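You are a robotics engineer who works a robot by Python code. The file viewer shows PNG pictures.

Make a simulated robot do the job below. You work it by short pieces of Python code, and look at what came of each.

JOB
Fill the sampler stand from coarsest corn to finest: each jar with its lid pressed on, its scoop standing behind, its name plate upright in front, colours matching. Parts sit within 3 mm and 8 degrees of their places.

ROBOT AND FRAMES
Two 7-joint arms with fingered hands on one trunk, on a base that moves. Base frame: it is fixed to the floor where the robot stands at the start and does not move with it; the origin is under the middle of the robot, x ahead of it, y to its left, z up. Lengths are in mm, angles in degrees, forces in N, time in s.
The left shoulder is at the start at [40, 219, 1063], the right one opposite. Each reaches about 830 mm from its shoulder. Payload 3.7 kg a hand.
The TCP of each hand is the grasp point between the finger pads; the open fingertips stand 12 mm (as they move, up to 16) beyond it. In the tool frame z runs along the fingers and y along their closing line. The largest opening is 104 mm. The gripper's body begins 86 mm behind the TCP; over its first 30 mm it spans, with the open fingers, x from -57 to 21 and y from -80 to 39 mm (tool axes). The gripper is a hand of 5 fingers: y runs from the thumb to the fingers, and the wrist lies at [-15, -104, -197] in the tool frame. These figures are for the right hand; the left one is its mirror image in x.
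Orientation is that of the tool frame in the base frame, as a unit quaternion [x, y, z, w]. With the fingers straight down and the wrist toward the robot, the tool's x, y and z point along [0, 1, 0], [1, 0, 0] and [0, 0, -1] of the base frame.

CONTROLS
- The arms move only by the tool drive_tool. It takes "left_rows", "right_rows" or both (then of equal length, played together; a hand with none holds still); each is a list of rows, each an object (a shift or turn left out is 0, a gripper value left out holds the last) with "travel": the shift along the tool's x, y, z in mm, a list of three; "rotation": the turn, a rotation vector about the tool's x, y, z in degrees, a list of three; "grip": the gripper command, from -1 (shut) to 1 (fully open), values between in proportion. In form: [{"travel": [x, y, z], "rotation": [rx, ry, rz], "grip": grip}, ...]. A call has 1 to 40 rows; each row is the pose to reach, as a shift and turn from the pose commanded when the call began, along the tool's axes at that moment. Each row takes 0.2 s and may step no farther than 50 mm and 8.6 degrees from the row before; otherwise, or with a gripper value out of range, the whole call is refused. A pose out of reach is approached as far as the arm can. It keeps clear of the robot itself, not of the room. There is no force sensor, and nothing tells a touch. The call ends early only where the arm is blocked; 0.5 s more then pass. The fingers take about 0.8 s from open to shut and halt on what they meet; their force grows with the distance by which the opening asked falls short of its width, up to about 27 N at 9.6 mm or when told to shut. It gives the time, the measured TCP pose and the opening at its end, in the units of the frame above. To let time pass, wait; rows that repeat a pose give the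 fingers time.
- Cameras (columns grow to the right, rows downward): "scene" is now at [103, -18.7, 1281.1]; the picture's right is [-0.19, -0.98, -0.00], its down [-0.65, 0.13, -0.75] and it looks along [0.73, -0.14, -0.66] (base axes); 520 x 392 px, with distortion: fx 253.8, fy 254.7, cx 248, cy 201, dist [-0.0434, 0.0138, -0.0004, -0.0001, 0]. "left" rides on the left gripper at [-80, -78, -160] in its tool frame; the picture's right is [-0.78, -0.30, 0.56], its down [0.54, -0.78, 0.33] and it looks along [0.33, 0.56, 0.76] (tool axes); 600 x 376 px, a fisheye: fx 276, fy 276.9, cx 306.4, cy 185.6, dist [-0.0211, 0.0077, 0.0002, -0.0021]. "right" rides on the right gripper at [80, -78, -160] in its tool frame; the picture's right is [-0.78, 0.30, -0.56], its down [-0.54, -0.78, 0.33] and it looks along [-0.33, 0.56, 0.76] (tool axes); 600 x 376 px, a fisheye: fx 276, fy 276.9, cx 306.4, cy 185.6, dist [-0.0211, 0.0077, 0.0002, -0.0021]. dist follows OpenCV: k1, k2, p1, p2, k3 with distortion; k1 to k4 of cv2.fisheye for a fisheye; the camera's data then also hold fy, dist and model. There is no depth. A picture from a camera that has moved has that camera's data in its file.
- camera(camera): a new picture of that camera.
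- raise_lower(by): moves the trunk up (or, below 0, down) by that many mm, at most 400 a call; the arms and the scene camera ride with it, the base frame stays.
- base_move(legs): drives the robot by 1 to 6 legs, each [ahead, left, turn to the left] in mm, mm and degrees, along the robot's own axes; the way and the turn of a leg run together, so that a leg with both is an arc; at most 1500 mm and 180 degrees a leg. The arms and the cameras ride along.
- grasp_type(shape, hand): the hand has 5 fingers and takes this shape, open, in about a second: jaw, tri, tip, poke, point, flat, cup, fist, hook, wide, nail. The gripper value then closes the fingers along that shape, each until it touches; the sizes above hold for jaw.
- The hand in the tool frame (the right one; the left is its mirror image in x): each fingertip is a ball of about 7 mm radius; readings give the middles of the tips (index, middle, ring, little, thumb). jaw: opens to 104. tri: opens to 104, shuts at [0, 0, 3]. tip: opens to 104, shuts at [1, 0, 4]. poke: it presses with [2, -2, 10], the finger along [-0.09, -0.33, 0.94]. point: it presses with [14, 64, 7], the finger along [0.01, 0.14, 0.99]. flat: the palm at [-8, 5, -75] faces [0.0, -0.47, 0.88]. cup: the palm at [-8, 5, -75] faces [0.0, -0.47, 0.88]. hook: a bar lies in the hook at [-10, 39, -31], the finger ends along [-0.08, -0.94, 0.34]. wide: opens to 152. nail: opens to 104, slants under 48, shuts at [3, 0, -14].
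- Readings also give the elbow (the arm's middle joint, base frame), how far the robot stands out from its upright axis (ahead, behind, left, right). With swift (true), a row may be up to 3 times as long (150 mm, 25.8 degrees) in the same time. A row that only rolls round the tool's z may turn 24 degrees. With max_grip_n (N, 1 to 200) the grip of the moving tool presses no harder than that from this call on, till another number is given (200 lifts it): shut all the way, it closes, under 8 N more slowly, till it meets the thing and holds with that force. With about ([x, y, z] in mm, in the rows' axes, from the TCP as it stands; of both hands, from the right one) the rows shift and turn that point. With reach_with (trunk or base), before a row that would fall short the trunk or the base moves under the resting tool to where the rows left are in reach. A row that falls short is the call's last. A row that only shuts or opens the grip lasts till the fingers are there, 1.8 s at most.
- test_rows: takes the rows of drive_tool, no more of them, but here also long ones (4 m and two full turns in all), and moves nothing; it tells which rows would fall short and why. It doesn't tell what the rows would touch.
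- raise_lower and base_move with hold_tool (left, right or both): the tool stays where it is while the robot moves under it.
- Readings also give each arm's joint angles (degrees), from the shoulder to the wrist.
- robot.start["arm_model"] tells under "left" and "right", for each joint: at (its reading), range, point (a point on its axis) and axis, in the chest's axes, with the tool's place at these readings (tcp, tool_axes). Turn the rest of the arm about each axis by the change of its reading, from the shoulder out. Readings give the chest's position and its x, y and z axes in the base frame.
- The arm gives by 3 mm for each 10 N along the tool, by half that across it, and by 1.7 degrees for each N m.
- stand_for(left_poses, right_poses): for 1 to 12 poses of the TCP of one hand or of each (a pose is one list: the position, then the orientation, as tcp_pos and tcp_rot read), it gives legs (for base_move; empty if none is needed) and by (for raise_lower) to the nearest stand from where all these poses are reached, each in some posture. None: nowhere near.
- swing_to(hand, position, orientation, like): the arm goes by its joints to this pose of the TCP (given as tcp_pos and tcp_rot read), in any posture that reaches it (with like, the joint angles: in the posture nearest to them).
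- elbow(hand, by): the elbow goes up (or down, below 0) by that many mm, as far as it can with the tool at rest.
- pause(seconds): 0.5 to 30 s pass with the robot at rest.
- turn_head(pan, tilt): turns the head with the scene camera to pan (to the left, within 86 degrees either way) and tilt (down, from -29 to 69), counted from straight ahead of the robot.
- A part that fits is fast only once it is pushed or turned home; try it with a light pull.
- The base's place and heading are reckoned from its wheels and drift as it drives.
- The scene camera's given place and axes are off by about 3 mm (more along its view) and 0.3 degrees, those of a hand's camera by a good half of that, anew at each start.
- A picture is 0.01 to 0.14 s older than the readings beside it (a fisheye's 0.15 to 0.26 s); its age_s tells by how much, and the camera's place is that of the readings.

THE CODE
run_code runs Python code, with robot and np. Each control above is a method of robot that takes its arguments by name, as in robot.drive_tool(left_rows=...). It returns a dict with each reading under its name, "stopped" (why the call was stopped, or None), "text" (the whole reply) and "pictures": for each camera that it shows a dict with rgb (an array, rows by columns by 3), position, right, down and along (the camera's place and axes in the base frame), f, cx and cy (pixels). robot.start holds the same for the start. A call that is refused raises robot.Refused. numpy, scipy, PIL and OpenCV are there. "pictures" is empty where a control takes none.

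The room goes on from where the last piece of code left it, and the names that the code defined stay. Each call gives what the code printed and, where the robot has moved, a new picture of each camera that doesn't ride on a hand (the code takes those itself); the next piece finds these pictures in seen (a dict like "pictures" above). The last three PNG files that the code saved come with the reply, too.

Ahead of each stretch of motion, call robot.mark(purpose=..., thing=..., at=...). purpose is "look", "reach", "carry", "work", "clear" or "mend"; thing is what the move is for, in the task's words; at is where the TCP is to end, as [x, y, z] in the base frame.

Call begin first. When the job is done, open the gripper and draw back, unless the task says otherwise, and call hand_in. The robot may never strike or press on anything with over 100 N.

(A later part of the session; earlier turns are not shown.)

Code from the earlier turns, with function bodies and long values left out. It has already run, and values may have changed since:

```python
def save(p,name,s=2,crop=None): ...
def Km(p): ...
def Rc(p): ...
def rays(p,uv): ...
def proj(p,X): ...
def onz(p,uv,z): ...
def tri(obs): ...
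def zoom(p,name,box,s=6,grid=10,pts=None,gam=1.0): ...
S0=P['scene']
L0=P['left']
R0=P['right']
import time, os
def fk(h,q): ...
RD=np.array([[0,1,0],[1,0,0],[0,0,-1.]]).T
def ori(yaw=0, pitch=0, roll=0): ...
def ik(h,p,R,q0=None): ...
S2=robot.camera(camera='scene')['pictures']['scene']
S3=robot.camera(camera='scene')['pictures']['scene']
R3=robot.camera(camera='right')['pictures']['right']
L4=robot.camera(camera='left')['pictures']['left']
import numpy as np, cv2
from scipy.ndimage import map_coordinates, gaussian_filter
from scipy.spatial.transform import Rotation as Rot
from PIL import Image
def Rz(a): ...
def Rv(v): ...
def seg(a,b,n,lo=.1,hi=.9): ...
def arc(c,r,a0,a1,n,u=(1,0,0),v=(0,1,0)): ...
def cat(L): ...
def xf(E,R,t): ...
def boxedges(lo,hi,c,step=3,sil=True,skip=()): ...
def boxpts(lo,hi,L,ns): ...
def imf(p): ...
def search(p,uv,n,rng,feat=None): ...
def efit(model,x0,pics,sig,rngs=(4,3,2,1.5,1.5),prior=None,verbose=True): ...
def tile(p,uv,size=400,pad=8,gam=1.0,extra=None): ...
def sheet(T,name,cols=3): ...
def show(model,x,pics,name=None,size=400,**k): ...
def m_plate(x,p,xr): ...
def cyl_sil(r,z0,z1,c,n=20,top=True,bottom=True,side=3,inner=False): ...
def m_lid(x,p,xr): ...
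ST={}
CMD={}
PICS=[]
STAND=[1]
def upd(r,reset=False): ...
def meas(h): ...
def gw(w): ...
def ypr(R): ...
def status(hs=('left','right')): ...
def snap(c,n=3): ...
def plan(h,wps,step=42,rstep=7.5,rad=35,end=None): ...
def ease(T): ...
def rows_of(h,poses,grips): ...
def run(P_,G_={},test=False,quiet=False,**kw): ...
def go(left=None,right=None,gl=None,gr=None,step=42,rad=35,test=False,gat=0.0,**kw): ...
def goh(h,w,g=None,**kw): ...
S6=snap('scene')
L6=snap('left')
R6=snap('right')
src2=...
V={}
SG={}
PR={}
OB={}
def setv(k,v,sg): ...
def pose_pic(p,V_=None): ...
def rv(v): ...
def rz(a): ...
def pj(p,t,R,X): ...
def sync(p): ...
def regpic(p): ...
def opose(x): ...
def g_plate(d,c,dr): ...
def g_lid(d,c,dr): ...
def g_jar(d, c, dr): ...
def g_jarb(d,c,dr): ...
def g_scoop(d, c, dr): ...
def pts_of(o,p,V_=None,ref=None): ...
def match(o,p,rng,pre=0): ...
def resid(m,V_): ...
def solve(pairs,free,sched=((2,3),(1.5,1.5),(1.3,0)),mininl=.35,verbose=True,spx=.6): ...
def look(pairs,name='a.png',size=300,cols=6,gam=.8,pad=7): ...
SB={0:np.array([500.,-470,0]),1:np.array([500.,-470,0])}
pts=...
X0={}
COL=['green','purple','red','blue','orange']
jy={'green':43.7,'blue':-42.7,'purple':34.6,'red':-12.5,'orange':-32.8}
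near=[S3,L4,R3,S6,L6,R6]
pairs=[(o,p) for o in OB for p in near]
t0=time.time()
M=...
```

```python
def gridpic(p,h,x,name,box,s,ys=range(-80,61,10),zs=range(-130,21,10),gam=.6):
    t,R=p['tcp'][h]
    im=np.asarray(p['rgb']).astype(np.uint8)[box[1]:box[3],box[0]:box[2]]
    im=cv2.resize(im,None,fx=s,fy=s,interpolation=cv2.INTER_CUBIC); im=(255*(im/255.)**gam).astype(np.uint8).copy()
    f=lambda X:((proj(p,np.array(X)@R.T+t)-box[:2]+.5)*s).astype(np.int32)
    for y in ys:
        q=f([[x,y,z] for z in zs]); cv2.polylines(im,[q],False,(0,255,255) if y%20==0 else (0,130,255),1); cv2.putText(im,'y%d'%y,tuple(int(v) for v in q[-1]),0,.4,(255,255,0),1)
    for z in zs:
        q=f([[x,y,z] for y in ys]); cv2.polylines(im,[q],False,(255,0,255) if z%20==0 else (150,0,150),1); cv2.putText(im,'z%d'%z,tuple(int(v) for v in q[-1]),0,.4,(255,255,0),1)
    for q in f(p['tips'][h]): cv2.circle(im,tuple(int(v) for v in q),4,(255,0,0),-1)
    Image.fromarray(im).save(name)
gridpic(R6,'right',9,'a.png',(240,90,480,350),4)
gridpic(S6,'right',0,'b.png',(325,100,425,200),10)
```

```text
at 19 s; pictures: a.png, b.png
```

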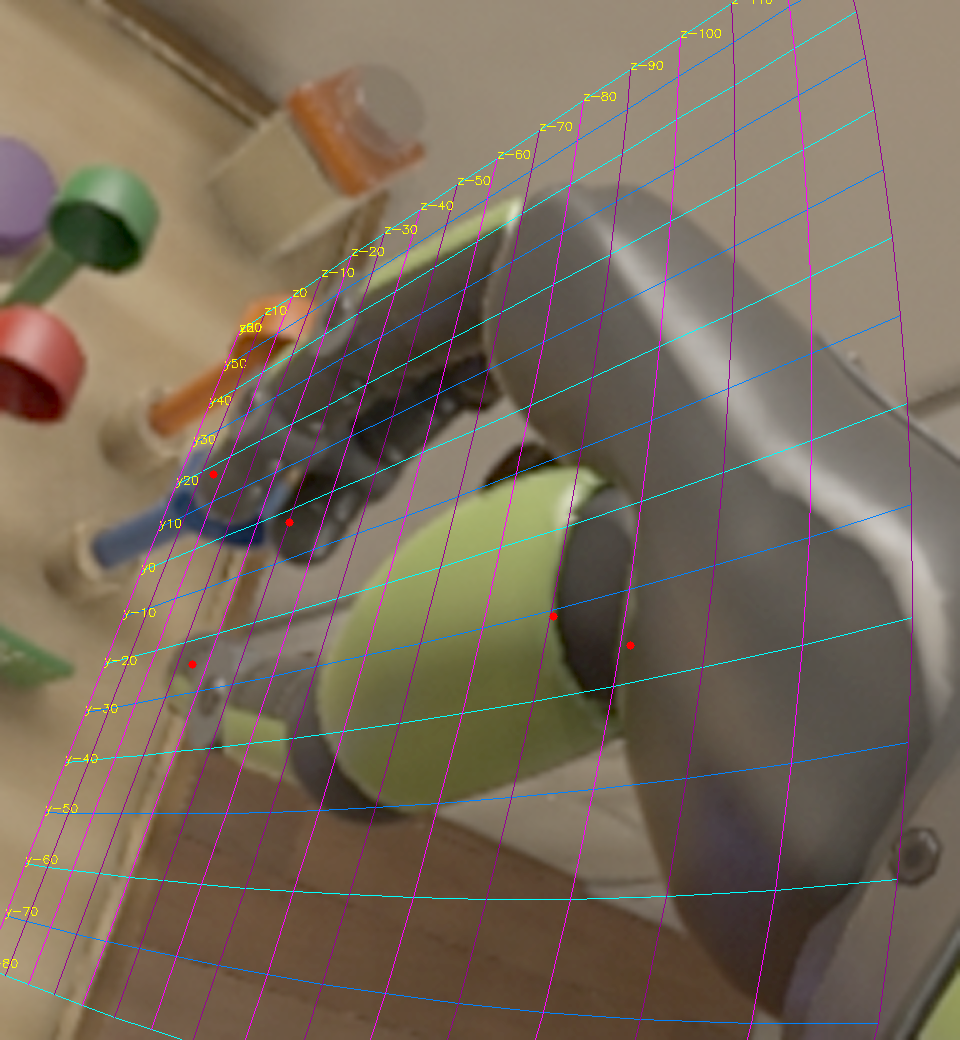

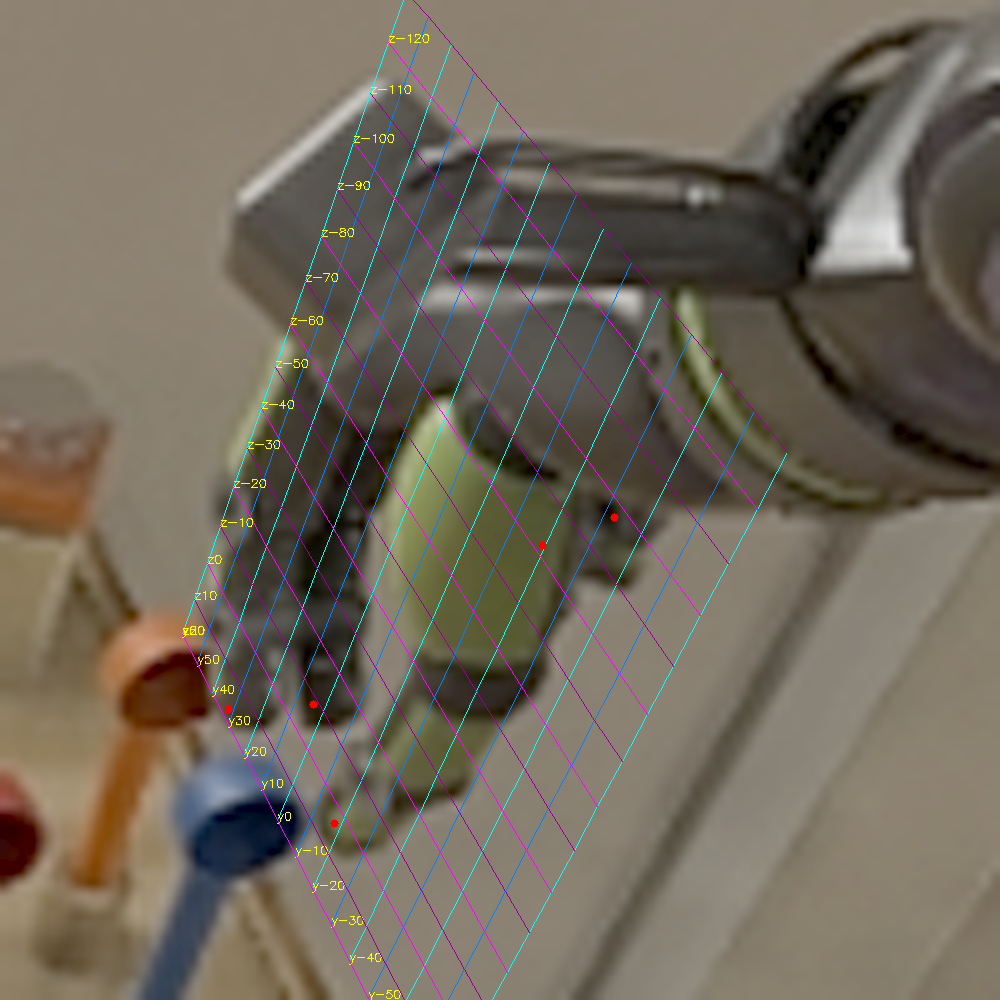

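```python
NOM={}
for h,sx in(('left',-1),('right',1)):
    Rs=[(Rot.from_quat(robot.start[h+'_tcp_rot']).as_matrix().T@(L0 if h=='left' else R0)['raw'][1])]+[p['tcp'][h][1].T@p['raw'][1] for p in PICS if p['cam']==h and 'tcp' in p]
    al=np.array([-80*sx,78+55.,160+22.]);
    print(h,[r.T.round(3).tolist() for r in Rs])
Mx=np.diag([-1,1,1.])
Rr=np.array([[-0.7760,0.2962,-0.5568],[-0.5352,-0.7766,0.3324],[-0.3340,0.5561,0.7611]]).T
u,s_,vt=np.linalg.svd(Rr); Rr=u@vt
NOM['right']=(np.array([80.,-78,-160]),Rr); NOM['left']=(np.array([-80.,-78,-160]),Mx@Rr@Mx)
def mount(h):
    t,R=NOM[h]; m=V['m_'+h]; return t+R@m[:3],R@rv(m[3:])
L4['tips']={'left':np.array([[-7.8,58.4,2.8],[8.5,58.1,3.3],[23.9,-7.1,-52.2],[36.8,-8.1,-55.6],[0.4,-58.9,1.3]])}
L0['tips']={'left':np.array(robot.start['left_fingertips'])}; R0['tips']=R3['tips']={'right':np.array(robot.start['right_fingertips'])}
def tipcirc(h,c,r=7,a0=0,a1=345,n=24):
    t,R=mount(h); d=c-t; d/=np.linalg.norm(d); u=np.array([0,0,1.])-d*d[2]; u/=np.linalg.norm(u); return arc(c,r,a0,a1,n,u,np.cross(d,u))
T=[]
for p in (L4,L6,R3,R6):
    h=p['cam']
    for i in (0,1,4):
        T.append(tile(p,pj(p,*mount(h),tipcirc(h,p['tips'][h][i])[0]),300,gam=.55))
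sheet(T,'a.png',6)
```

```text
left [[[-0.775, -0.298, 0.557], [0.537, -0.775, 0.332], [0.333, 0.557, 0.761]], [[-0.777, -0.295, 0.557], [0.535, -0.775, 0.336], [0.333, 0.559, 0.76]]]
right [[[-0.776, 0.296, -0.558], [-0.535, -0.777, 0.332], [-0.335, 0.555, 0.761]], [[-0.776, 0.297, -0.556], [-0.534, -0.778, 0.33], [-0.335, 0.553, 0.763]]]
at 19 s; pictures: a.png
```

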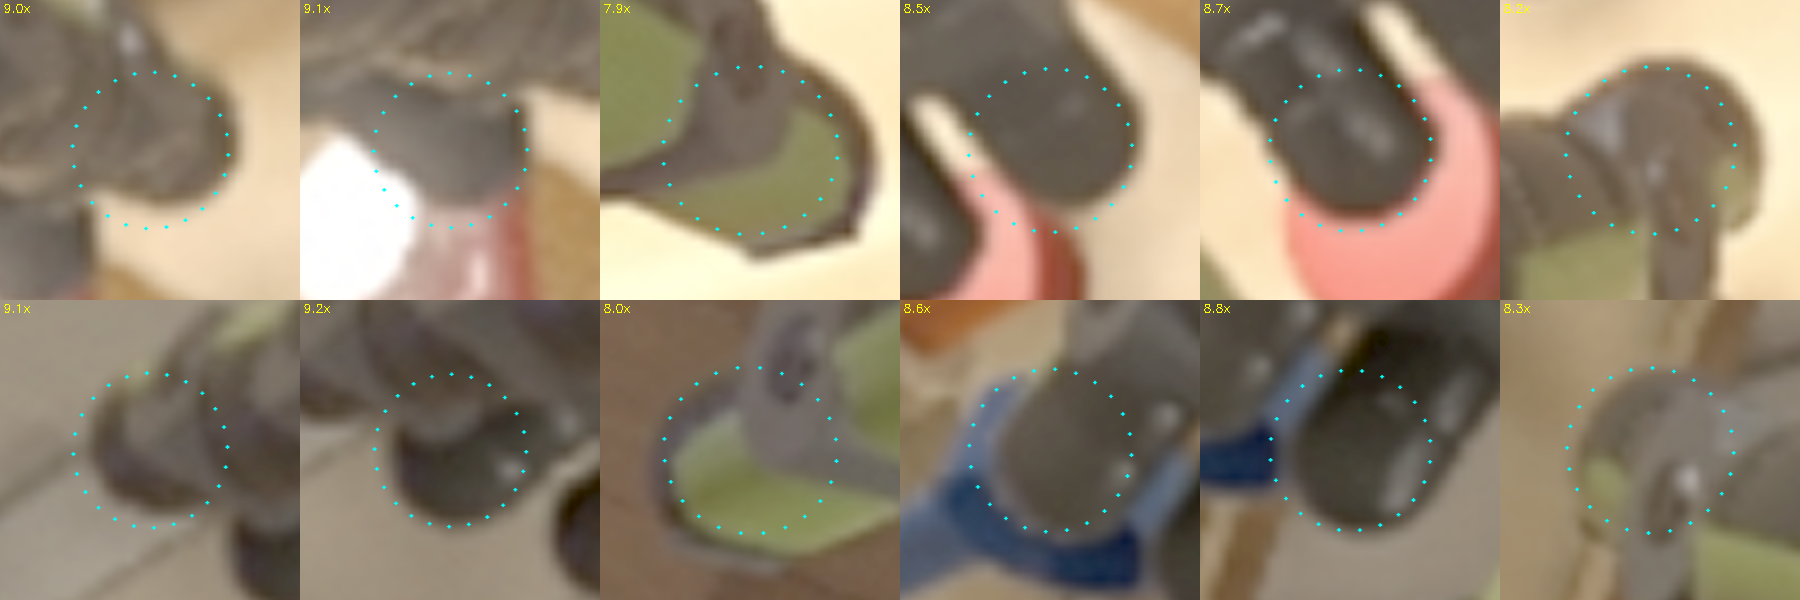

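```python
src3=r'''
ATT={}
def tool_pic(p,h,V_=None):
    V_=V_ or V; s=V_['s%d'%p['stand']]; Z=rz(s[2]); b=SB[p['stand']]
    if p['cam']==h:
        t,R=p['raw']; e=V_['p%d'%p['id']]; t=t+R@e[:3]; R=R@rv(e[3:]); R=R@NOM[h][1].T; t=t-R@NOM[h][0]
    elif 'sib' in p and h in p['sib']: return tool_pic(p['sib'][h],h,V_)
    else: t,R=p['tcp'][h]
    return Z@(t-b)+b+np.r_[s[:2],0], Z@R
def wpose(o,p,V_=None):
    V_=V_ or V; R,t=opose(V_[o])
    if o in ATT:
        tt,RT=tool_pic(p,ATT[o],V_); U=RT@RD.T; return U@R,tt+U@t
    return R,t
def pose_pic(p,V_=None):
    V_=V_ or V; t,R=p['raw']
    for m in (V_['p%d'%p['id']],V_['m_'+p['cam']]): t=t+R@m[:3]; R=R@rv(m[3:])
    s=V_['s%d'%p['stand']]; Z=rz(s[2]); b=SB[p['stand']]
    return Z@(t-b)+b+np.r_[s[:2],0], Z@R
def pts_of(o,p,V_=None,ref=None):
    V_=V_ or V; g,dk=OB[o]; R,t=wpose(o,p,V_)
    if ref is None: ref=(R.T@(pose_pic(p,V_)[0]-t),V_[dk].copy())
    X,T=g(V_[dk],ref[0],ref[1]); return X@R.T+t,T@R.T,ref
def g_tip(d,c,dr):
    e=-c/np.linalg.norm(c); u=np.array([-.25,0,-1.]); u-=e*(e@u); u/=np.linalg.norm(u); return arc([0,0,0],d[0],-85,85,14,u,np.cross(e,u))
def avgraw(p):
    h=p['cam']
    if h=='scene' or 'tcp' not in p or p.get('avg'): return
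    t,R=p['tcp'][h]; t2=t+R@NOM[h][0]; R2=R@NOM[h][1]; t1,R1=p['raw']
    p['dif']=np.r_[t1-t2,np.degrees(Rot.from_matrix(R1@R2.T).as_rotvec())]
    p['raw']=((t1+t2)/2,R2@rv(np.degrees(Rot.from_matrix(R2.T@R1).as_rotvec())/2)); p['avg']=True
'''
open('/workdir/ba2.py','w').write(src3); exec(src3)
L0['tcp']=R0['tcp']={h:(np.array(robot.start[h+'_tcp_pos']),Rot.from_quat(robot.start[h+'_tcp_rot']).as_matrix()) for h in('left','right')}
L4['tcp']=R3['tcp']={'left':(np.array([425.6,-508.8,1081.9]),Rot.from_quat([0.714,0.7,0,-0.001]).as_matrix()),'right':(np.array([290.3,-934.3,1159.6]),Rot.from_quat([0.715,0.699,0,-0.001]).as_matrix())}
for p in PICS:
    avgraw(p); sync(p)
    if 'dif' in p: print(p['id'],p['cam'],p['dif'])
setv('d_tip',[6.5],[.7]); tp=[]
for p in (L0,L4,L6,R0,R3,R6):
    h=p['cam']
    for i in ((0,1) if p in (L6,R6) and False or p['id'] in (10,11) else (0,)):
        o='T%d_%d'%(p['id'],i); OB[o]=(g_tip,'d_tip'); ATT[o]=h; setv(o,np.r_[RD@p['tips'][h][i],0,0,0],[.5,.5,.5,0,0,0]); tp.append((o,p))
def g_plate(d,c,dr):
    def g(d): return [-d[2]/2,-d[0]/2,-d[1]],[d[2]/2,d[0]/2,0]
    lo,hi=g(dr); L=boxedges(lo,hi,c,skip=[(1,0,0),(1,1,0)]); lo,hi=g(d); E=boxpts(lo,hi,L,(0,18,10))
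    xx=lo[0] if c[0]<0 else hi[0]
    return cat([E,seg([xx,lo[1],lo[2]],[xx,lo[1]+11,lo[2]],3,.25,.8),seg([xx,hi[1],lo[2]],[xx,hi[1]-11,lo[2]],3,.25,.8)])
# colour-weighted image: hue counts more than brightness
def imf(p):
    if '_f2' not in p:
        f=np.log(gaussian_filter(np.asarray(p['rgb'],float),(.5,.5,0))+25); y=f.mean(2,keepdims=True)
        g=gaussian_filter(np.asarray(p['rgb'],float),(.5,.5,0)).mean(2,keepdims=True)
        p['_f2']=(f-y)*200+.45*g; p.pop('_g',None)
    return p['_f2']
for p in PICS: imf(p)
WO=[k+c for c in COL for k in 'LJPS']
for c in COL: V['P'+c][2]=PR['P'+c][2]=871.5
allp=near+[S0,S2,R0,L0]
solve([(o,p) for o in WO for p in (S0,S2,R0,L0)],['s0'],sched=((3,8),(2,3)),mininl=.4)
pairs=[(o,p) for o in WO for p in allp]+tp
M=solve(pairs,WO+[o for o,p in tp]+['s0','d_tip','d_plate','d_lid','d_jar','d_scoop','m_scene','m_left','m_right']+['p%d'%p['id'] for p in allp],sched=((2,2.5),(1.5,1.5),(1.3,0)),mininl=.45,verbose=0)
for k in WO+['s0','d_tip','d_plate','d_lid','d_jar','d_scoop','m_scene','m_left','m_right']+['p%d'%p['id'] for p in allp]: print(k,V[k].round(2))
look(tp[:4]+tp[-2:]+[('Pgreen',R6),('Porange',L6),('Ppurple',R6),('Ppurple',L6),('Pred',L6),('Pblue',R6)])
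```

```text
3 left [-0.85 -1.41  2.18  0.04 -0.01 -0.15]
4 right [ 0.1  -1.45 -1.63 -0.07  0.03 -0.04]
6 left [-0.46  0.47  1.8  -0.08  0.03 -0.06]
7 right [-0.15 -0.22  1.28 -0.01 -0.06 -0.06]
10 left [-0.56  0.17 -0.7  -0.09 -0.19 -0.01]
11 right [ 0.63 -1.48 -0.21  0.    0.16 -0.09]
Traceback (most recent call last):
  File "code19", line 43, in <module>
    for i in ((0,1) if p in (L6,R6) and False or p['id'] in (10,11) else (0,)):
                       ^^^^^^^^^^^^
ValueError: The truth value of an array with more than one element is ambiguous. Use a.any() or a.all()
at 19 s; pictures: none, as the robot has not moved
```

```python
tp=[]
for p in (L0,L4,L6,R0,R3,R6):
    h=p['cam']
    for i in ((0,1) if p['id'] in (10,11) else (0,)):
        o='T%d_%d'%(p['id'],i); OB[o]=(g_tip,'d_tip'); ATT[o]=h; setv(o,np.r_[RD@p['tips'][h][i],0,0,0],[.5,.5,.5,0,0,0]); tp.append((o,p))
def imf(p):
    if '_f2' not in p:
        b=gaussian_filter(np.asarray(p['rgb'],float),(.5,.5,0)); f=np.log(b+25); y=f.mean(2,keepdims=True)
        p['_f2']=(f-y)*200+.45*b.mean(2,keepdims=True); p.pop('_g',None)
    return p['_f2']
for p in PICS: imf(p)
WO=[k+c for c in COL for k in 'LJPS']
for c in COL: V['P'+c][2]=PR['P'+c][2]=871.5
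allp=near+[S0,S2,R0,L0]
solve([(o,p) for o in WO for p in (S0,S2,R0,L0)],['s0'],sched=((3,8),(2,3)),mininl=.4)
pairs=[(o,p) for o in WO for p in allp]+tp
M=solve(pairs,WO+[o for o,p in tp]+['s0','d_tip','d_plate','d_lid','d_jar','d_scoop','m_scene','m_left','m_right']+['p%d'%p['id'] for p in allp],sched=((2,2.5),(1.5,1.5),(1.3,0)),mininl=.45,verbose=0)
for k in WO+['s0','d_tip','d_plate','d_lid','d_jar','d_scoop','m_scene','m_left','m_right']+['p%d'%p['id'] for p in allp]: print(k,V[k].round(2))
look(tp[:4]+tp[-2:]+[('Pgreen',R6),('Porange',L6),('Ppurple',R6),('Ppurple',L6),('Pred',L6),('Pblue',R6)])
```

```text
s0 [ 1.45  6.69 -0.1 ] sd [0.1 0.1 0. ]
Lgreen [ 463.91 -369.06  845.91    0.      0.     -2.  ]
Jgreen [ 434.96 -497.08  923.61    0.      0.     43.58]
Pgreen [ 461.59 -741.28  872.01    0.      1.49   -2.63]
Sgreen [ 558.81 -708.46  933.31   -0.07   -0.28   -3.35]
Lpurple [ 612.45 -687.08  846.73    0.      0.     -2.  ]
Jpurple [ 619.88 -555.28  923.91    0.      0.     30.32]
Ppurple [ 493.15 -563.78  869.19    0.      1.61   -2.38]
Spurple [ 495.72 -307.5   932.5    -0.38   -0.16   -1.48]
Lred [ 586.54 -312.8   846.39    0.      0.     -2.  ]
Jred [ 614.74 -392.82  923.09    0.      0.    -11.31]
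Pred [ 496.17 -474.12  868.71    0.      0.14   -2.2 ]
Sred [ 507.63 -706.52  933.32   -0.06   -0.22   -2.37]
Lblue [ 545.35 -525.37  846.56    0.      0.     -2.  ]
Jblue [ 402.69 -601.58  924.18    0.      0.    -42.74]
Pblue [ 465.46 -651.91  870.24    0.      1.43   -2.21]
Sblue [ 504.9  -769.64  933.74   -0.48   -0.55   -1.65]
Lorange [ 669.02 -320.89  846.8     0.      0.     -2.  ]
Jorange [ 686.19 -786.62  922.76    0.      0.    -30.21]
Porange [ 498.6  -384.87  868.31    0.     -2.17   -2.08]
Sorange [ 556.36 -771.46  933.89   -0.95   -0.82   -1.53]
s0 [ 1.57  6.86 -0.17]
d_tip [6.76]
d_plate [54.24 36.61  2.77]
d_lid [21.28 14.18]
d_jar [16.56 44.3  15.51 26.9  42.   92.  ]
d_scoop [13.44  8.61  7.27  5.13 78.   11.88]
m_scene [ 1.14  1.78  0.23 -0.18 -0.24  0.1 ]
m_left [-1.53  0.73  2.56 -0.12  0.1  -0.03]
m_right [-1.12 -0.15 -2.39 -0.16 -0.09 -0.07]
p5 [-0.04  0.07 -0.08  0.   -0.01 -0.02]
p6 [-0.1   0.04 -0.28 -0.06 -0.    0.05]
p7 [-0.41 -0.5  -0.26  0.08 -0.11  0.01]
p9 [ 0.06  0.25 -0.   -0.   -0.02  0.01]
p10 [ 0.79 -0.42  0.48 -0.01  0.15 -0.09]
p11 [ 0.23  0.2  -0.05 -0.11  0.05  0.  ]
p0 [ 0.25  0.25  0.08 -0.03 -0.01 -0.01]
p2 [-0.18 -0.42  0.02 -0.01 -0.02  0.05]
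p4 [ 0.05 -0.1  -0.44 -0.01  0.03 -0.07]
p3 [-0.26  0.04 -0.14  0.06  0.01  0.02]
at 19 s; pictures: a.png
```

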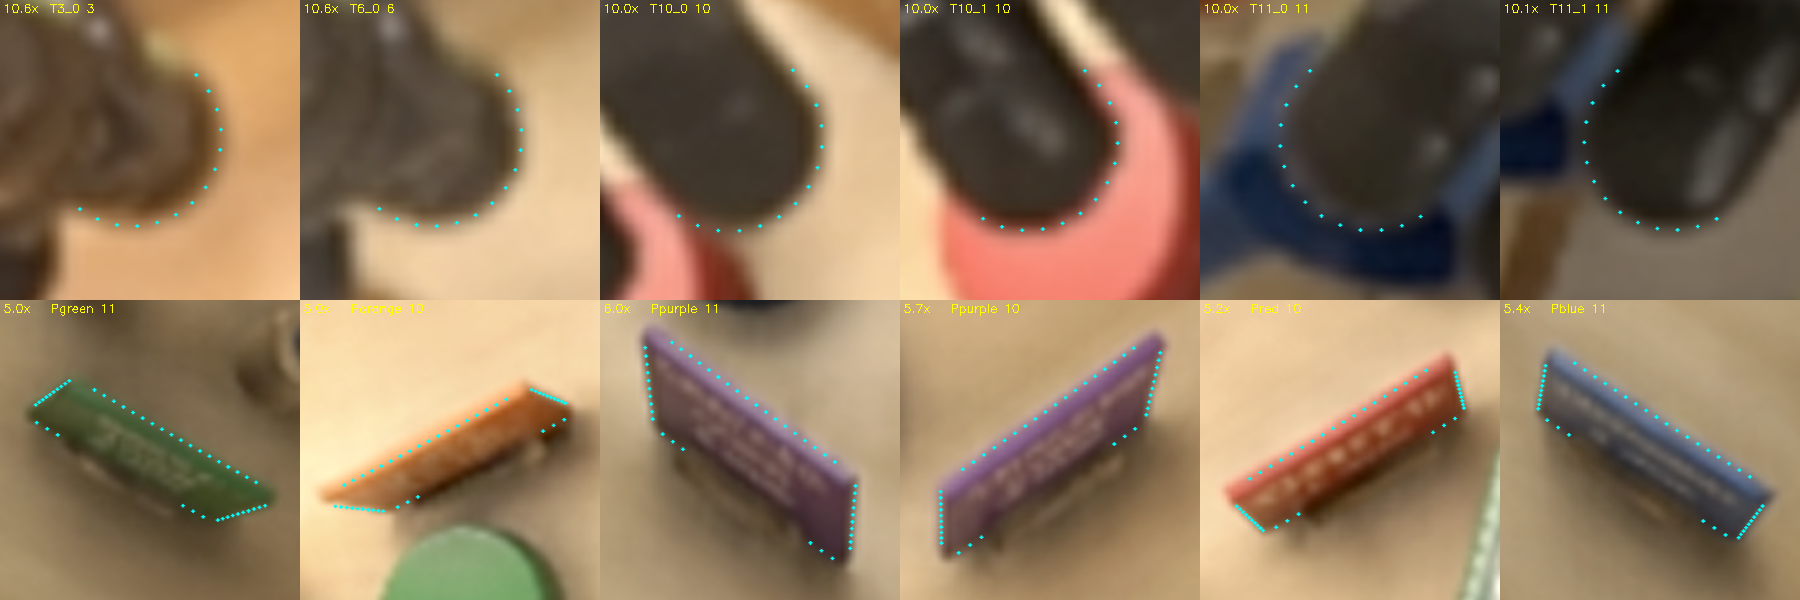

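```python
def toW(t,R,s=None):
    k=STAND[0] if s is None else s; s=V['s%d'%k]; Z=rz(s[2]); b=SB[k]; return Z@(t-b)+b+np.r_[s[:2],0],Z@R
def measraw(h): return np.array(ST[h+'_tcp_pos'],float),Rot.from_quat(ST[h+'_tcp_rot']).as_matrix()
def meas(h): return toW(*measraw(h))
def snap(c,n=3):
    ps=[robot.camera(camera=c)['pictures'][c] for i in range(n)]
    p=dict(ps[-1]); p['rgb']=np.mean([q['rgb'].astype(np.float32) for q in ps[(1 if n>2 else 0):]],0); p['cam']=c; p['stand']=STAND[0]
    p['tcp']={h:measraw(h) for h in('left','right')}; p['tips']={h:np.array(ST[h+'_fingertips']) for h in('left','right')}
    p['cmd']=dict(CMD); p['raw']=(np.array(p['position']),Rc(p)); p['id']=len(PICS); PICS.append(p); avgraw(p); regpic(p); return p
def pk(p): return 'p%d'%p['id']
def adopt(p,quiet=False):
    h=p['cam']; t,R=tool_pic(p,h)
    if not quiet: print(h,'true tcp',t.round(1),'ypr',ypr(R).round(1),'vs cmd',(t-CMD[h][0]).round(1),np.degrees(Rot.from_matrix(R@CMD[h][1].T).as_rotvec()).round(1))
    CMD[h]=(t,R)
adopt(L6);adopt(R6)
Rg=ori(-2.5,7); pg=np.array([461.6,-741.3,867.5]); ax=Rg[:,2]
po=np.array([498.6,-387.5,867.]); Ro=ori(-2.1)
robot.mark(purpose='reach',thing='orange and green name plates',at=pg.tolist())
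go(left=[(po+[0,0,70],Ro),(po+[0,0,28],Ro)],right=[(pg-ax*105,Rg),(pg-ax*60,Rg)],step=30,rad=15)
L7=snap('left');R7=snap('right');S7=snap('scene')
solve([(o,p) for o in WO for p in (L7,R7)],[pk(L7),pk(R7)],mininl=.5,verbose=2)
adopt(L7);adopt(R7)
save(L7,'b.png',2);save(R7,'c.png',2);zoom(S7,'a.png',(130,110,400,260),4.5)
```

```text
left true tcp [ 490.4 -397.8 1001.7] ypr [-1.3 -0.1 -0. ] vs cmd [-1.6  0.2  1.7] [-0.   0.1  0.2]
right true tcp [ 450.7 -745.4 1006.7] ypr [-2.4  0.   0.1] vs cmd [-1.3 -0.4  1.7] [ 0.1 -0.   0.1]
left tcp [ 499.1 -387.1  895. ] ypr [-2.4  0.2  0.2] err [0.5 0.4 0. ] [ 0.2 -0.2 -0.3] w 22.6 q [83, 36, -92, 113, 46, -79, 81] t 20.1
right tcp [ 454.1 -738.   928.4] ypr [-2.5  6.8  0.2] err [-0.2  3.   1.3] [ 0.2  0.2 -0. ] w 19.1 q [47, 65, -48, 130, 41, -78, 58] t 20.1
  p12 [-0.14  0.28 -0.71  0.15  0.06  0.04] sd [0.2 0.2 0.1 0.  0.1 0. ]
  p13 [ 1.76 -0.19 -2.06  0.08  0.2   0.07] sd [0.2 0.2 0.2 0.  0.1 0. ]
left true tcp [ 498.7 -387.2  895.4] ypr [-2.4  0.3  0.1] vs cmd [0.1 0.3 0.4] [ 0.1 -0.3 -0.3]
right true tcp [ 453.7 -740.   930.4] ypr [-2.7  7.   0. ] vs cmd [-0.6  1.   3.3] [ 0.  -0.  -0.2]
at 20 s; pictures: scene, b.png, c.png, a.png
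```

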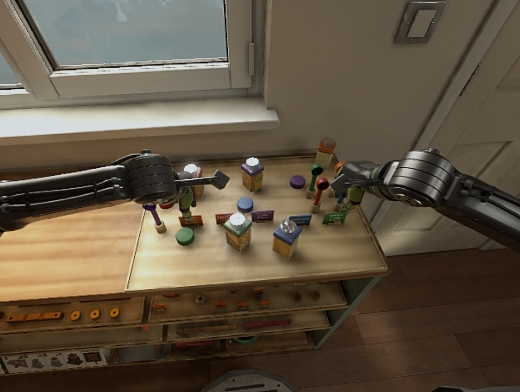

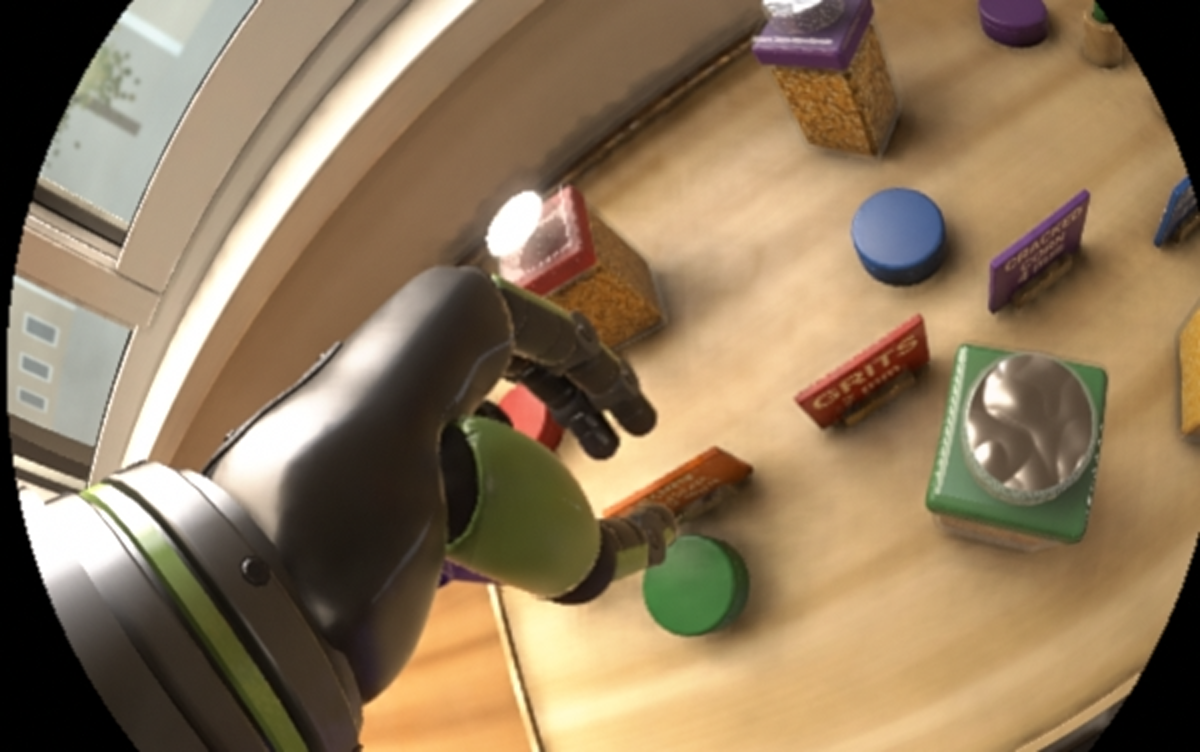

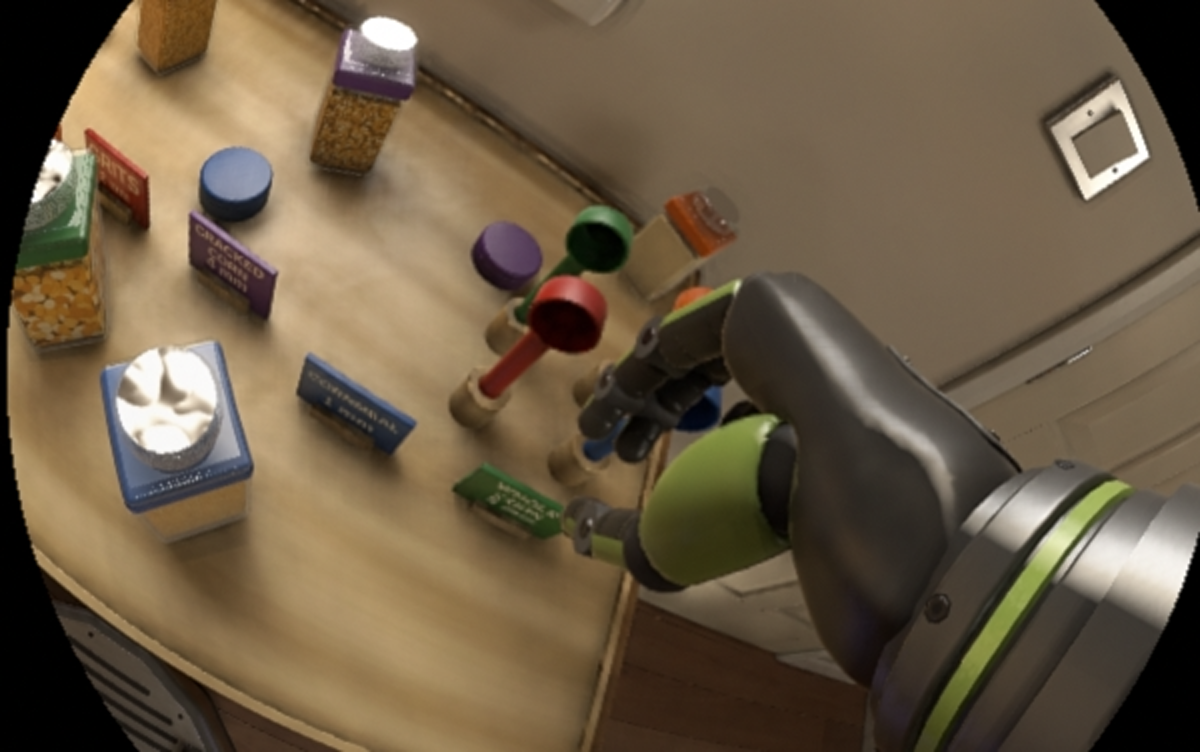

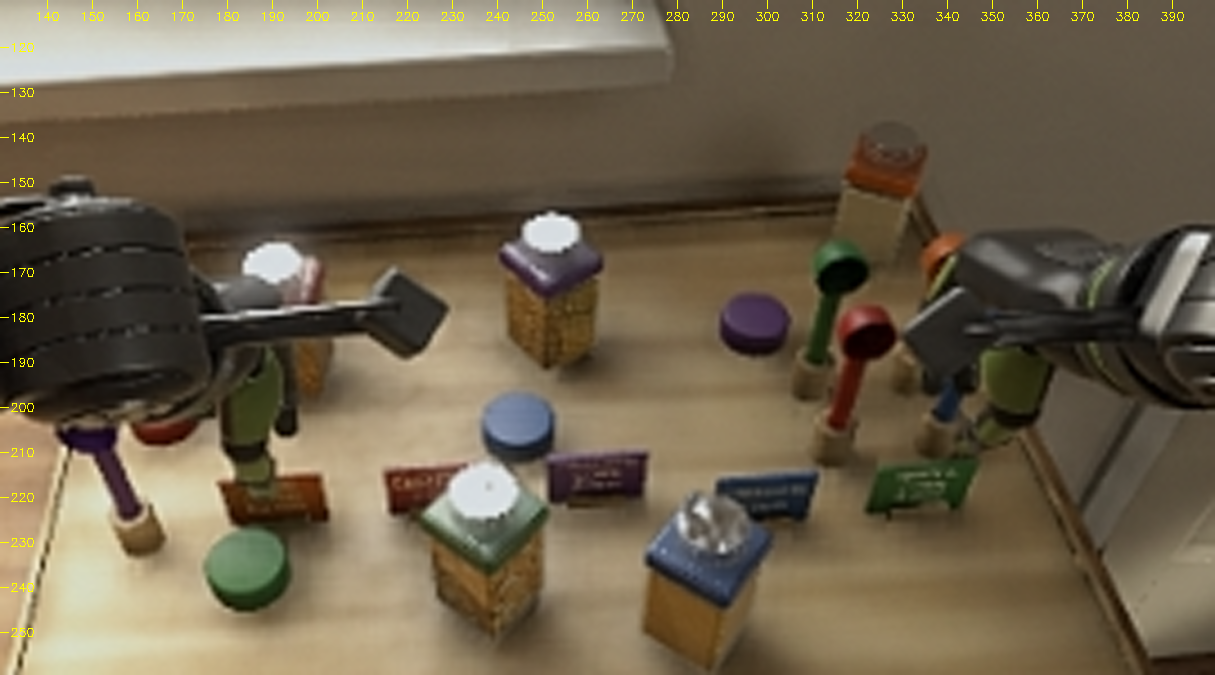

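```python
for p in (L7,R7):
    for i in (0,1):
        o='T%d_%d'%(p['id'],i); OB[o]=(g_tip,'d_tip'); ATT[o]=p['cam']; setv(o,np.r_[RD@p['tips'][p['cam']][i],0,0,0],[.5,.5,.5,0,0,0]); tp.append((o,p))
allp=near+[R0,L7,R7]
V['d_plate']=np.array([54.5,37.5,4.])
for c in COL: V['P'+c][2]=870.5
pairs=[(o,p) for o in WO for p in allp]+tp
M=solve(pairs,WO+[o for o,p in tp]+['s0','d_tip','d_plate','d_lid','d_jar','d_scoop','m_scene','m_left','m_right']+[pk(p) for p in allp],sched=((1.5,1.5),(1.3,0)),mininl=.5,verbose=0)
for k in WO+['s0','d_tip','d_plate','d_lid','d_jar','d_scoop','m_scene','m_left','m_right']+[pk(p) for p in allp]: print(k,V[k].round(2))
print(R7['dif'],L7['dif'])
look([('Pgreen',R7),('Porange',L7),('Ppurple',R7),('Ppurple',L7),('Pred',L7),('Pblue',R7),('Jgreen',L7),('Jblue',R7),('Sred',R7),('Sgreen',R7),('Lgreen',L7),('Lblue',L7)],size=380,cols=4)
```

```text
Lgreen [ 464.62 -368.21  844.62    0.      0.     -2.  ]
Jgreen [ 435.81 -496.58  922.55    0.      0.     43.37]
Pgreen [ 462.61 -741.22  869.48    0.      0.85   -2.13]
Sgreen [ 559.98 -708.31  931.79   -0.03   -0.46   -3.19]
Lpurple [ 613.85 -686.71  845.38    0.      0.     -2.  ]
Jpurple [ 620.85 -554.63  922.83    0.      0.     31.08]
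Ppurple [ 493.95 -563.19  868.15    0.      1.03   -2.34]
Spurple [ 495.72 -306.64  932.19   -0.28   -0.3    -0.79]
Lred [ 587.94 -311.48  845.25    0.      0.     -2.  ]
Jred [ 615.35 -391.88  922.68    0.      0.    -11.52]
Pred [ 497.3  -473.31  867.61    0.      0.16   -2.64]
Sred [ 508.4  -706.39  932.      0.17   -0.3    -2.66]
Lblue [ 546.62 -524.64  844.83    0.      0.     -2.  ]
Jblue [ 403.29 -601.3   923.19    0.      0.    -42.66]
Pblue [ 466.3  -651.57  868.5     0.      0.62   -2.22]
Sblue [ 506.06 -769.8   931.89   -0.36   -0.68   -2.27]
Lorange [ 670.89 -319.3   845.13    0.      0.     -2.  ]
Jorange [ 688.58 -786.89  920.95    0.      0.    -29.78]
Porange [ 501.34 -383.31  865.94    0.     -0.3    -3.17]
Sorange [ 557.79 -771.69  932.03   -0.82   -0.92   -1.91]
s0 [ 1.15  7.72 -0.01]
d_tip [6.68]
d_plate [54.34 36.64  3.38]
d_lid [21.39 14.32]
d_jar [16.55 44.56 15.71 26.66 42.   92.  ]
d_scoop [13.6   8.38  7.3   5.13 78.   12.06]
m_scene [ 1.43  2.07  0.22 -0.16 -0.32  0.11]
m_left [-1.47  0.87  3.28 -0.11  0.05 -0.07]
m_right [-1.1  -0.11 -2.38 -0.1  -0.06 -0.01]
p5 [ 0.01 -0.04  0.   -0.02 -0.03  0.  ]
p6 [-0.06  0.18 -0.18 -0.05 -0.01  0.03]
p7 [-0.43 -0.15 -0.12  0.02 -0.13  0.03]
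p9 [ 0.1   0.2   0.   -0.01 -0.04  0.03]
p10 [ 0.69 -0.55  0.8  -0.04  0.11 -0.07]
p11 [-0.23  0.11  0.78 -0.09  0.01 -0.01]
p4 [ 0.13 -0.09 -0.18 -0.02 -0.01 -0.02]
p12 [-0.3   0.23 -0.42  0.07  0.02 -0.  ]
p13 [ 1.05 -0.21 -1.26  0.1   0.18 -0.03]
[ 0.25 -1.75 -2.13 -0.05 -0.03 -0.14] [-0.39  0.7  -0.03 -0.16 -0.05  0.16]
at 20 s; pictures: a.png
```

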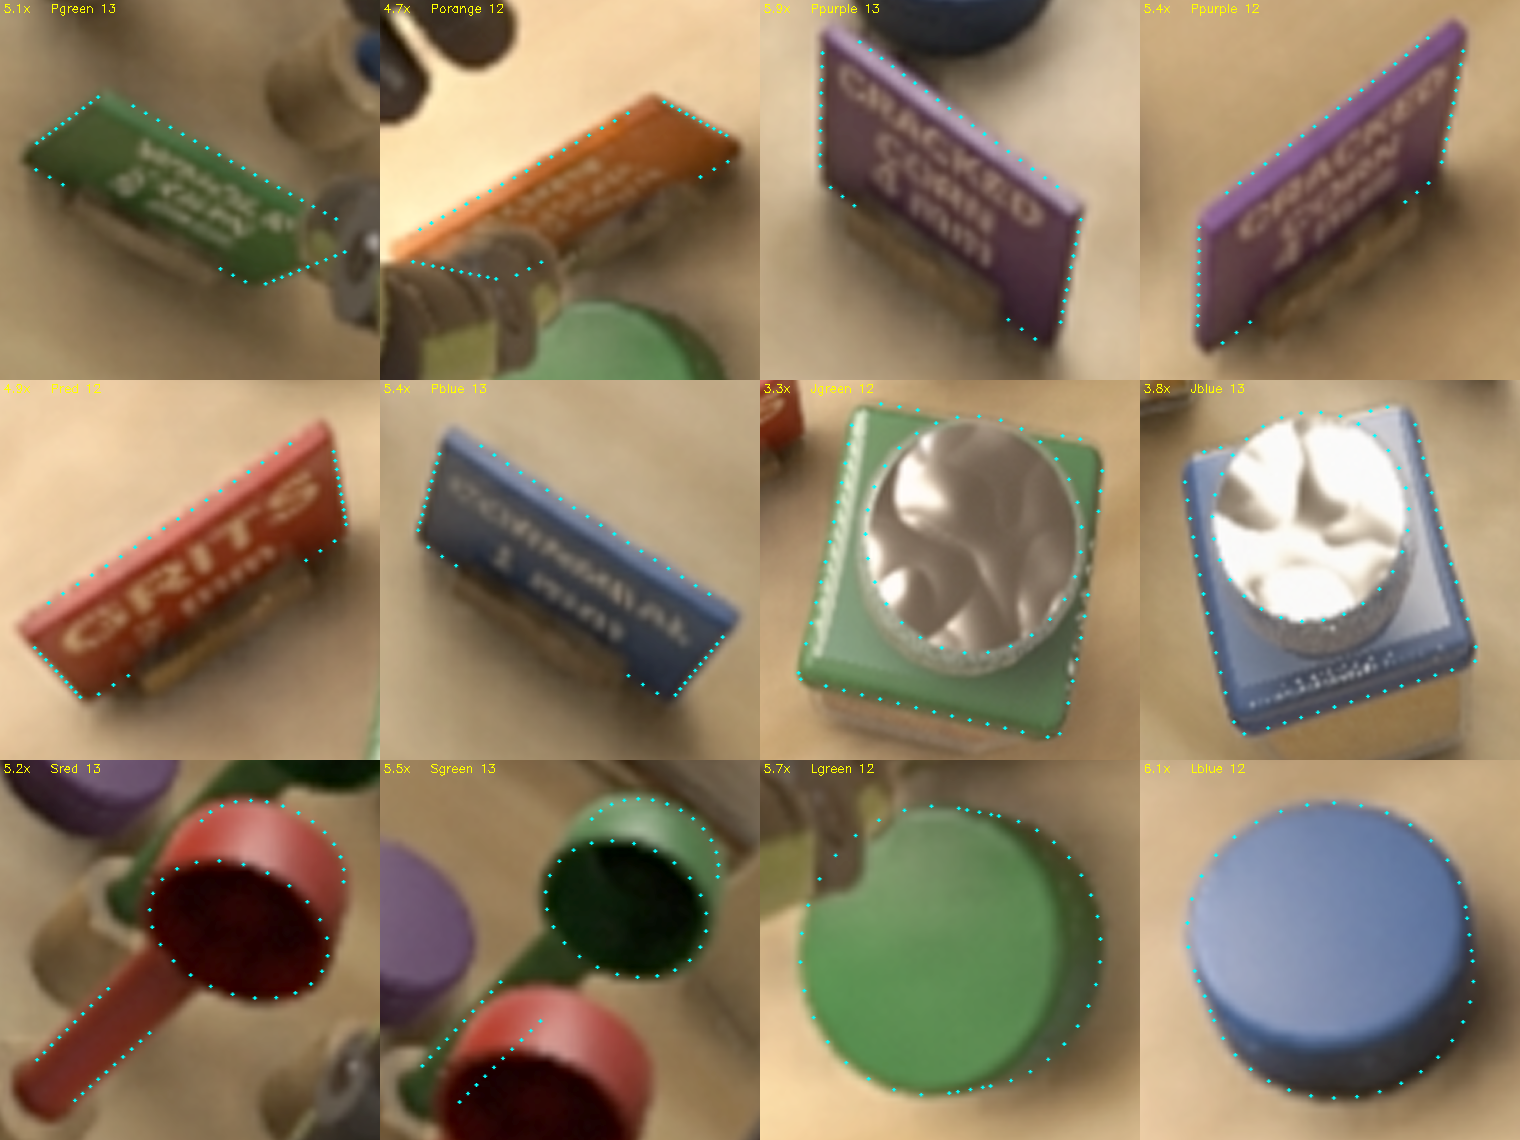

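```python
ZZ={'L':845.0,'J':922.8,'P':868.0,'S':932.0}
for o in WO: V[o][2]=ZZ[o[0]]; PR[o]=V[o].copy(); SG[o][2]=.25
for p in PICS: SG[pk(p)][:3]=1.0
def regpic(p):
    if pk(p) not in V: setv(pk(p),np.zeros(6),[1.2]*3+[.13]*3)
    sync(p)
M=solve([(o,p) for o in WO for p in allp],WO+[pk(p) for p in allp],sched=((1.3,1),(1.3,0)),mininl=.5,verbose=0)
for o in ('Porange','Pgreen','Sblue','Sred','Spurple'): print(o,V[o].round(1))
adopt(L7);adopt(R7)
def wpt(o,x): R,t=opose(V[o]); return t+R@np.array(x,float)
pg=wpt('Pgreen',[0,0,-3.5]); Rg=ori(V['Pgreen'][5],6.5); po=wpt('Porange',[0,-2.5,-3.5]); Ro=ori(V['Porange'][5])
print(pg,po)
go(left=[(po+[0,0,12],Ro),(po,Ro)],right=[(pg-Rg[:,2]*40,Rg),(pg,Rg)],step=20,rad=5)
L8=snap('left');R8=snap('right')
solve([(o,p) for o in WO for p in (L8,R8)],[pk(L8),pk(R8)],mininl=.5,verbose=2)
print(tool_pic(L8,'left')[0]-po,tool_pic(R8,'right')[0]-pg)
zoom(L8,'a.png',(230,130,420,300),5,gam=.7); zoom(R8,'b.png',(200,100,420,300),5,gam=.7)
```

```text
Porange [ 500.3 -383.6  867.7    0.    -1.2   -3.2]
Pgreen [ 463.1 -741.3  868.2    0.     1.    -2.3]
Sblue [ 506.1 -769.6  932.    -0.4   -0.8   -2.2]
Sred [ 508.5 -706.3  932.     0.2   -0.4   -2.7]
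Spurple [ 496.1 -306.4  932.    -0.3   -0.3   -0.7]
left true tcp [ 498.7 -386.6  895.4] ypr [-2.3  0.3  0.2] vs cmd [0.1 0.6 0. ] [0.1 0.  0.1]
right true tcp [ 454.2 -739.6  929.2] ypr [-2.6  7.   0.1] vs cmd [ 0.5  0.4 -1.2] [0.1 0.  0.1]
[ 463.08 -741.32  864.69] [ 500.23 -386.08  864.24]
left tcp [ 500.  -387.7  864.5] ypr [-3.2  0.2 -0.2] err [-0.2 -1.6  0.3] [-0.2 -0.2  0. ] w 22.6 q [79, 36, -93, 112, 42, -76, 81] t 21.4
right tcp [ 463.  -740.9  863.2] ypr [-2.6  6.3  0.1] err [-0.1  0.4 -1.5] [ 0.2  0.2 -0.3] w 19.1 q [40, 63, -51, 124, 32, -70, 60] t 21.4
  p15 [-0.59 -0.45 -1.49  0.04 -0.07  0.03] sd [0.3 0.3 0.1 0.1 0.1 0. ]
  p16 [ 2.31 -0.84 -3.98  0.16 -0.05  0.02] sd [0.2 0.2 0.2 0.1 0.1 0. ]
  inl [('Lgreen', 15, 0.69), ('Pgreen', 16, 0.7), ('Sgreen', 16, 0.48), ('Lpurple', 16, 0.95), ('Ppurple', 15, 0.95), ('Ppurple', 16, 0.86), ('Jred', 15, 0.68), ('Pred', 15, 0.66), ('Sred', 16, 0.59), ('Lblue', 15, 0.81), ('Lblue', 16, 0.69), ('Pblue', 16, 0.89)]
[-0.29 -1.4   2.38] [-0.12  0.89  2.77]
at 21 s; pictures: scene, a.png, b.png
```

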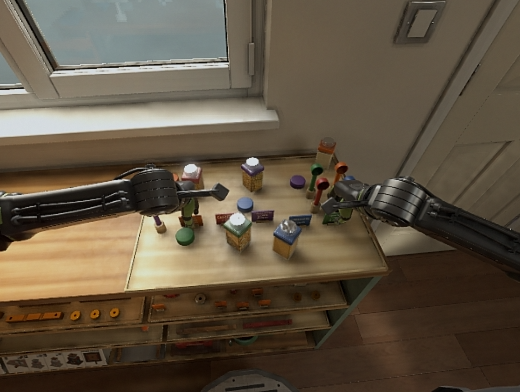

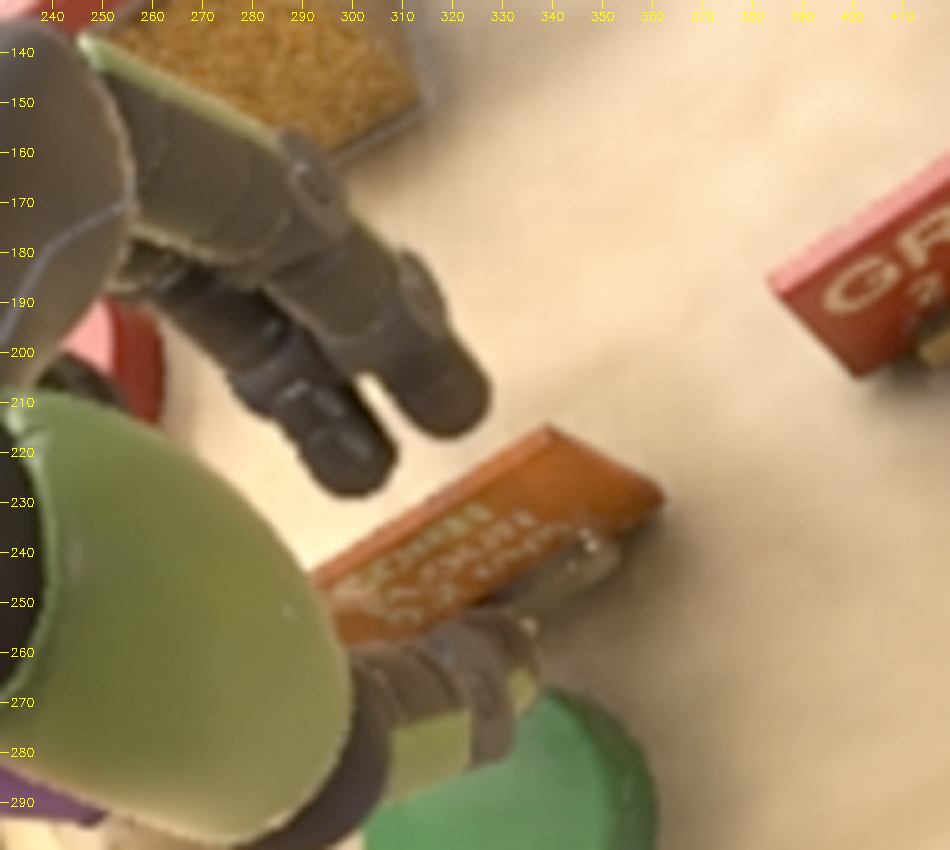

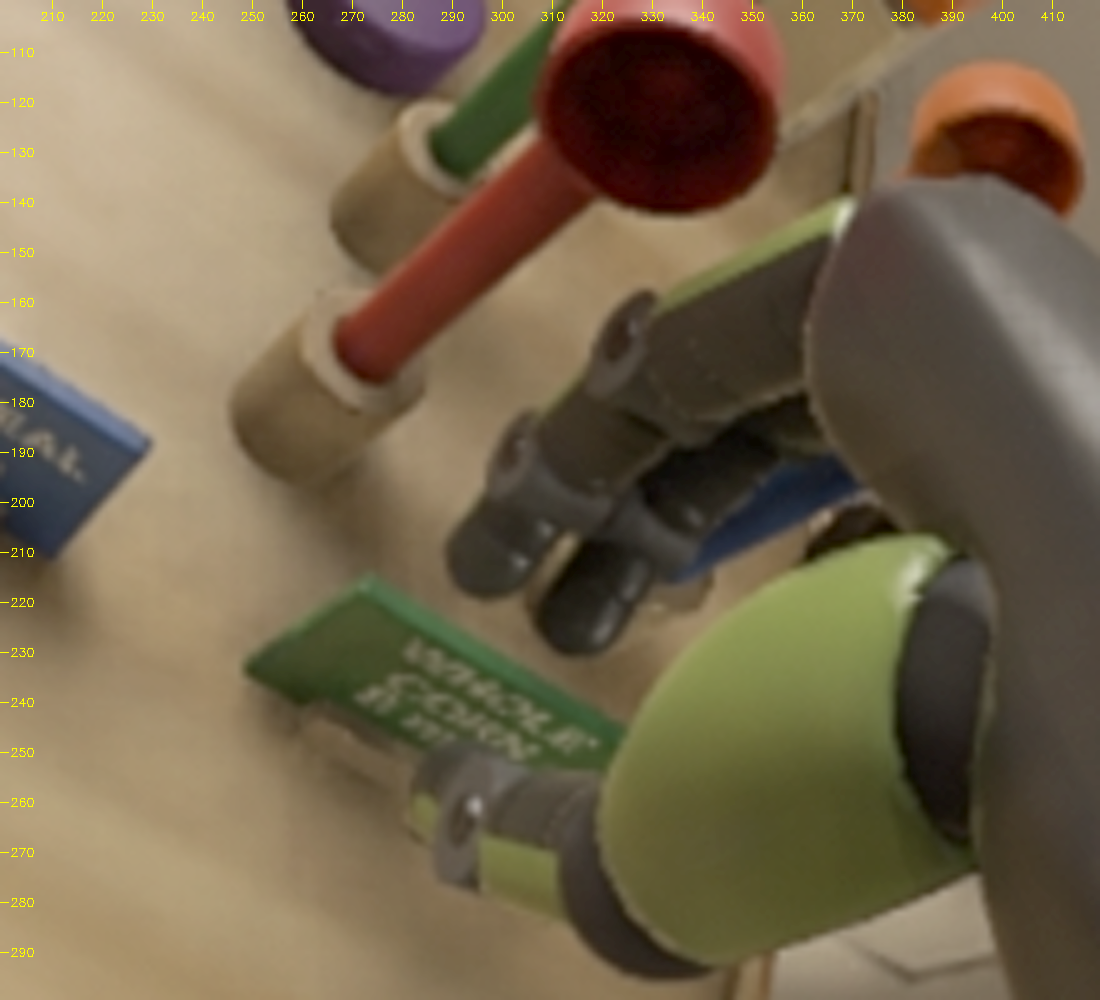

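```python
def shift(a,b,box):
    A=np.asarray(a['rgb'],np.float32).mean(2)[box[1]:box[3],box[0]:box[2]];B=np.asarray(b['rgb'],np.float32).mean(2)[box[1]:box[3],box[0]:box[2]]
    W=np.eye(2,3,dtype=np.float32); _,W=cv2.findTransformECC(A,B,W,cv2.MOTION_TRANSLATION); return W[:,2]
r=robot.camera(camera='right'); print(r['text'],r['taken'],r['pictures']['right']['age_s'],shift(R8,r['pictures']['right'],(100,50,270,250)))
upd(robot.pause(seconds=0.5)); status()
R9=snap('right');L9=snap('left'); print(shift(R8,R9,(100,50,270,250)),shift(L8,L9,(350,100,520,300)),R9['raw'][0]-R8['raw'][0],L9['raw'][0]-L8['raw'][0],R9['dif'],R8['dif'])
```

```text
taken  0.238 [-0.   -0.01]
left tcp [ 499.9 -387.6  864.4] ypr [-3.2  0.1 -0.1] err [-0.3 -1.5  0.2] [-0.1 -0.1  0. ] w 22.6 q [79, 36, -93, 112, 42, -76, 81] t 21.9
right tcp [ 462.9 -741.   863.7] ypr [-2.6  6.3  0.1] err [-0.2  0.3 -1. ] [ 0.2  0.2 -0.3] w 19.1 q [40, 63, -51, 125, 32, -70, 60] t 21.9
[ 0.18 -4.15] [ 0.53 -0.96] [-0.15 -0.05  0.45] [ 0.06 -0.02 -0.1 ] [ 1.55  0.06 -0.64 -0.03 -0.04  0.1 ] [ 1.65 -0.04 -0.54 -0.    0.01  0.1 ]
at 22 s; pictures: scene
```

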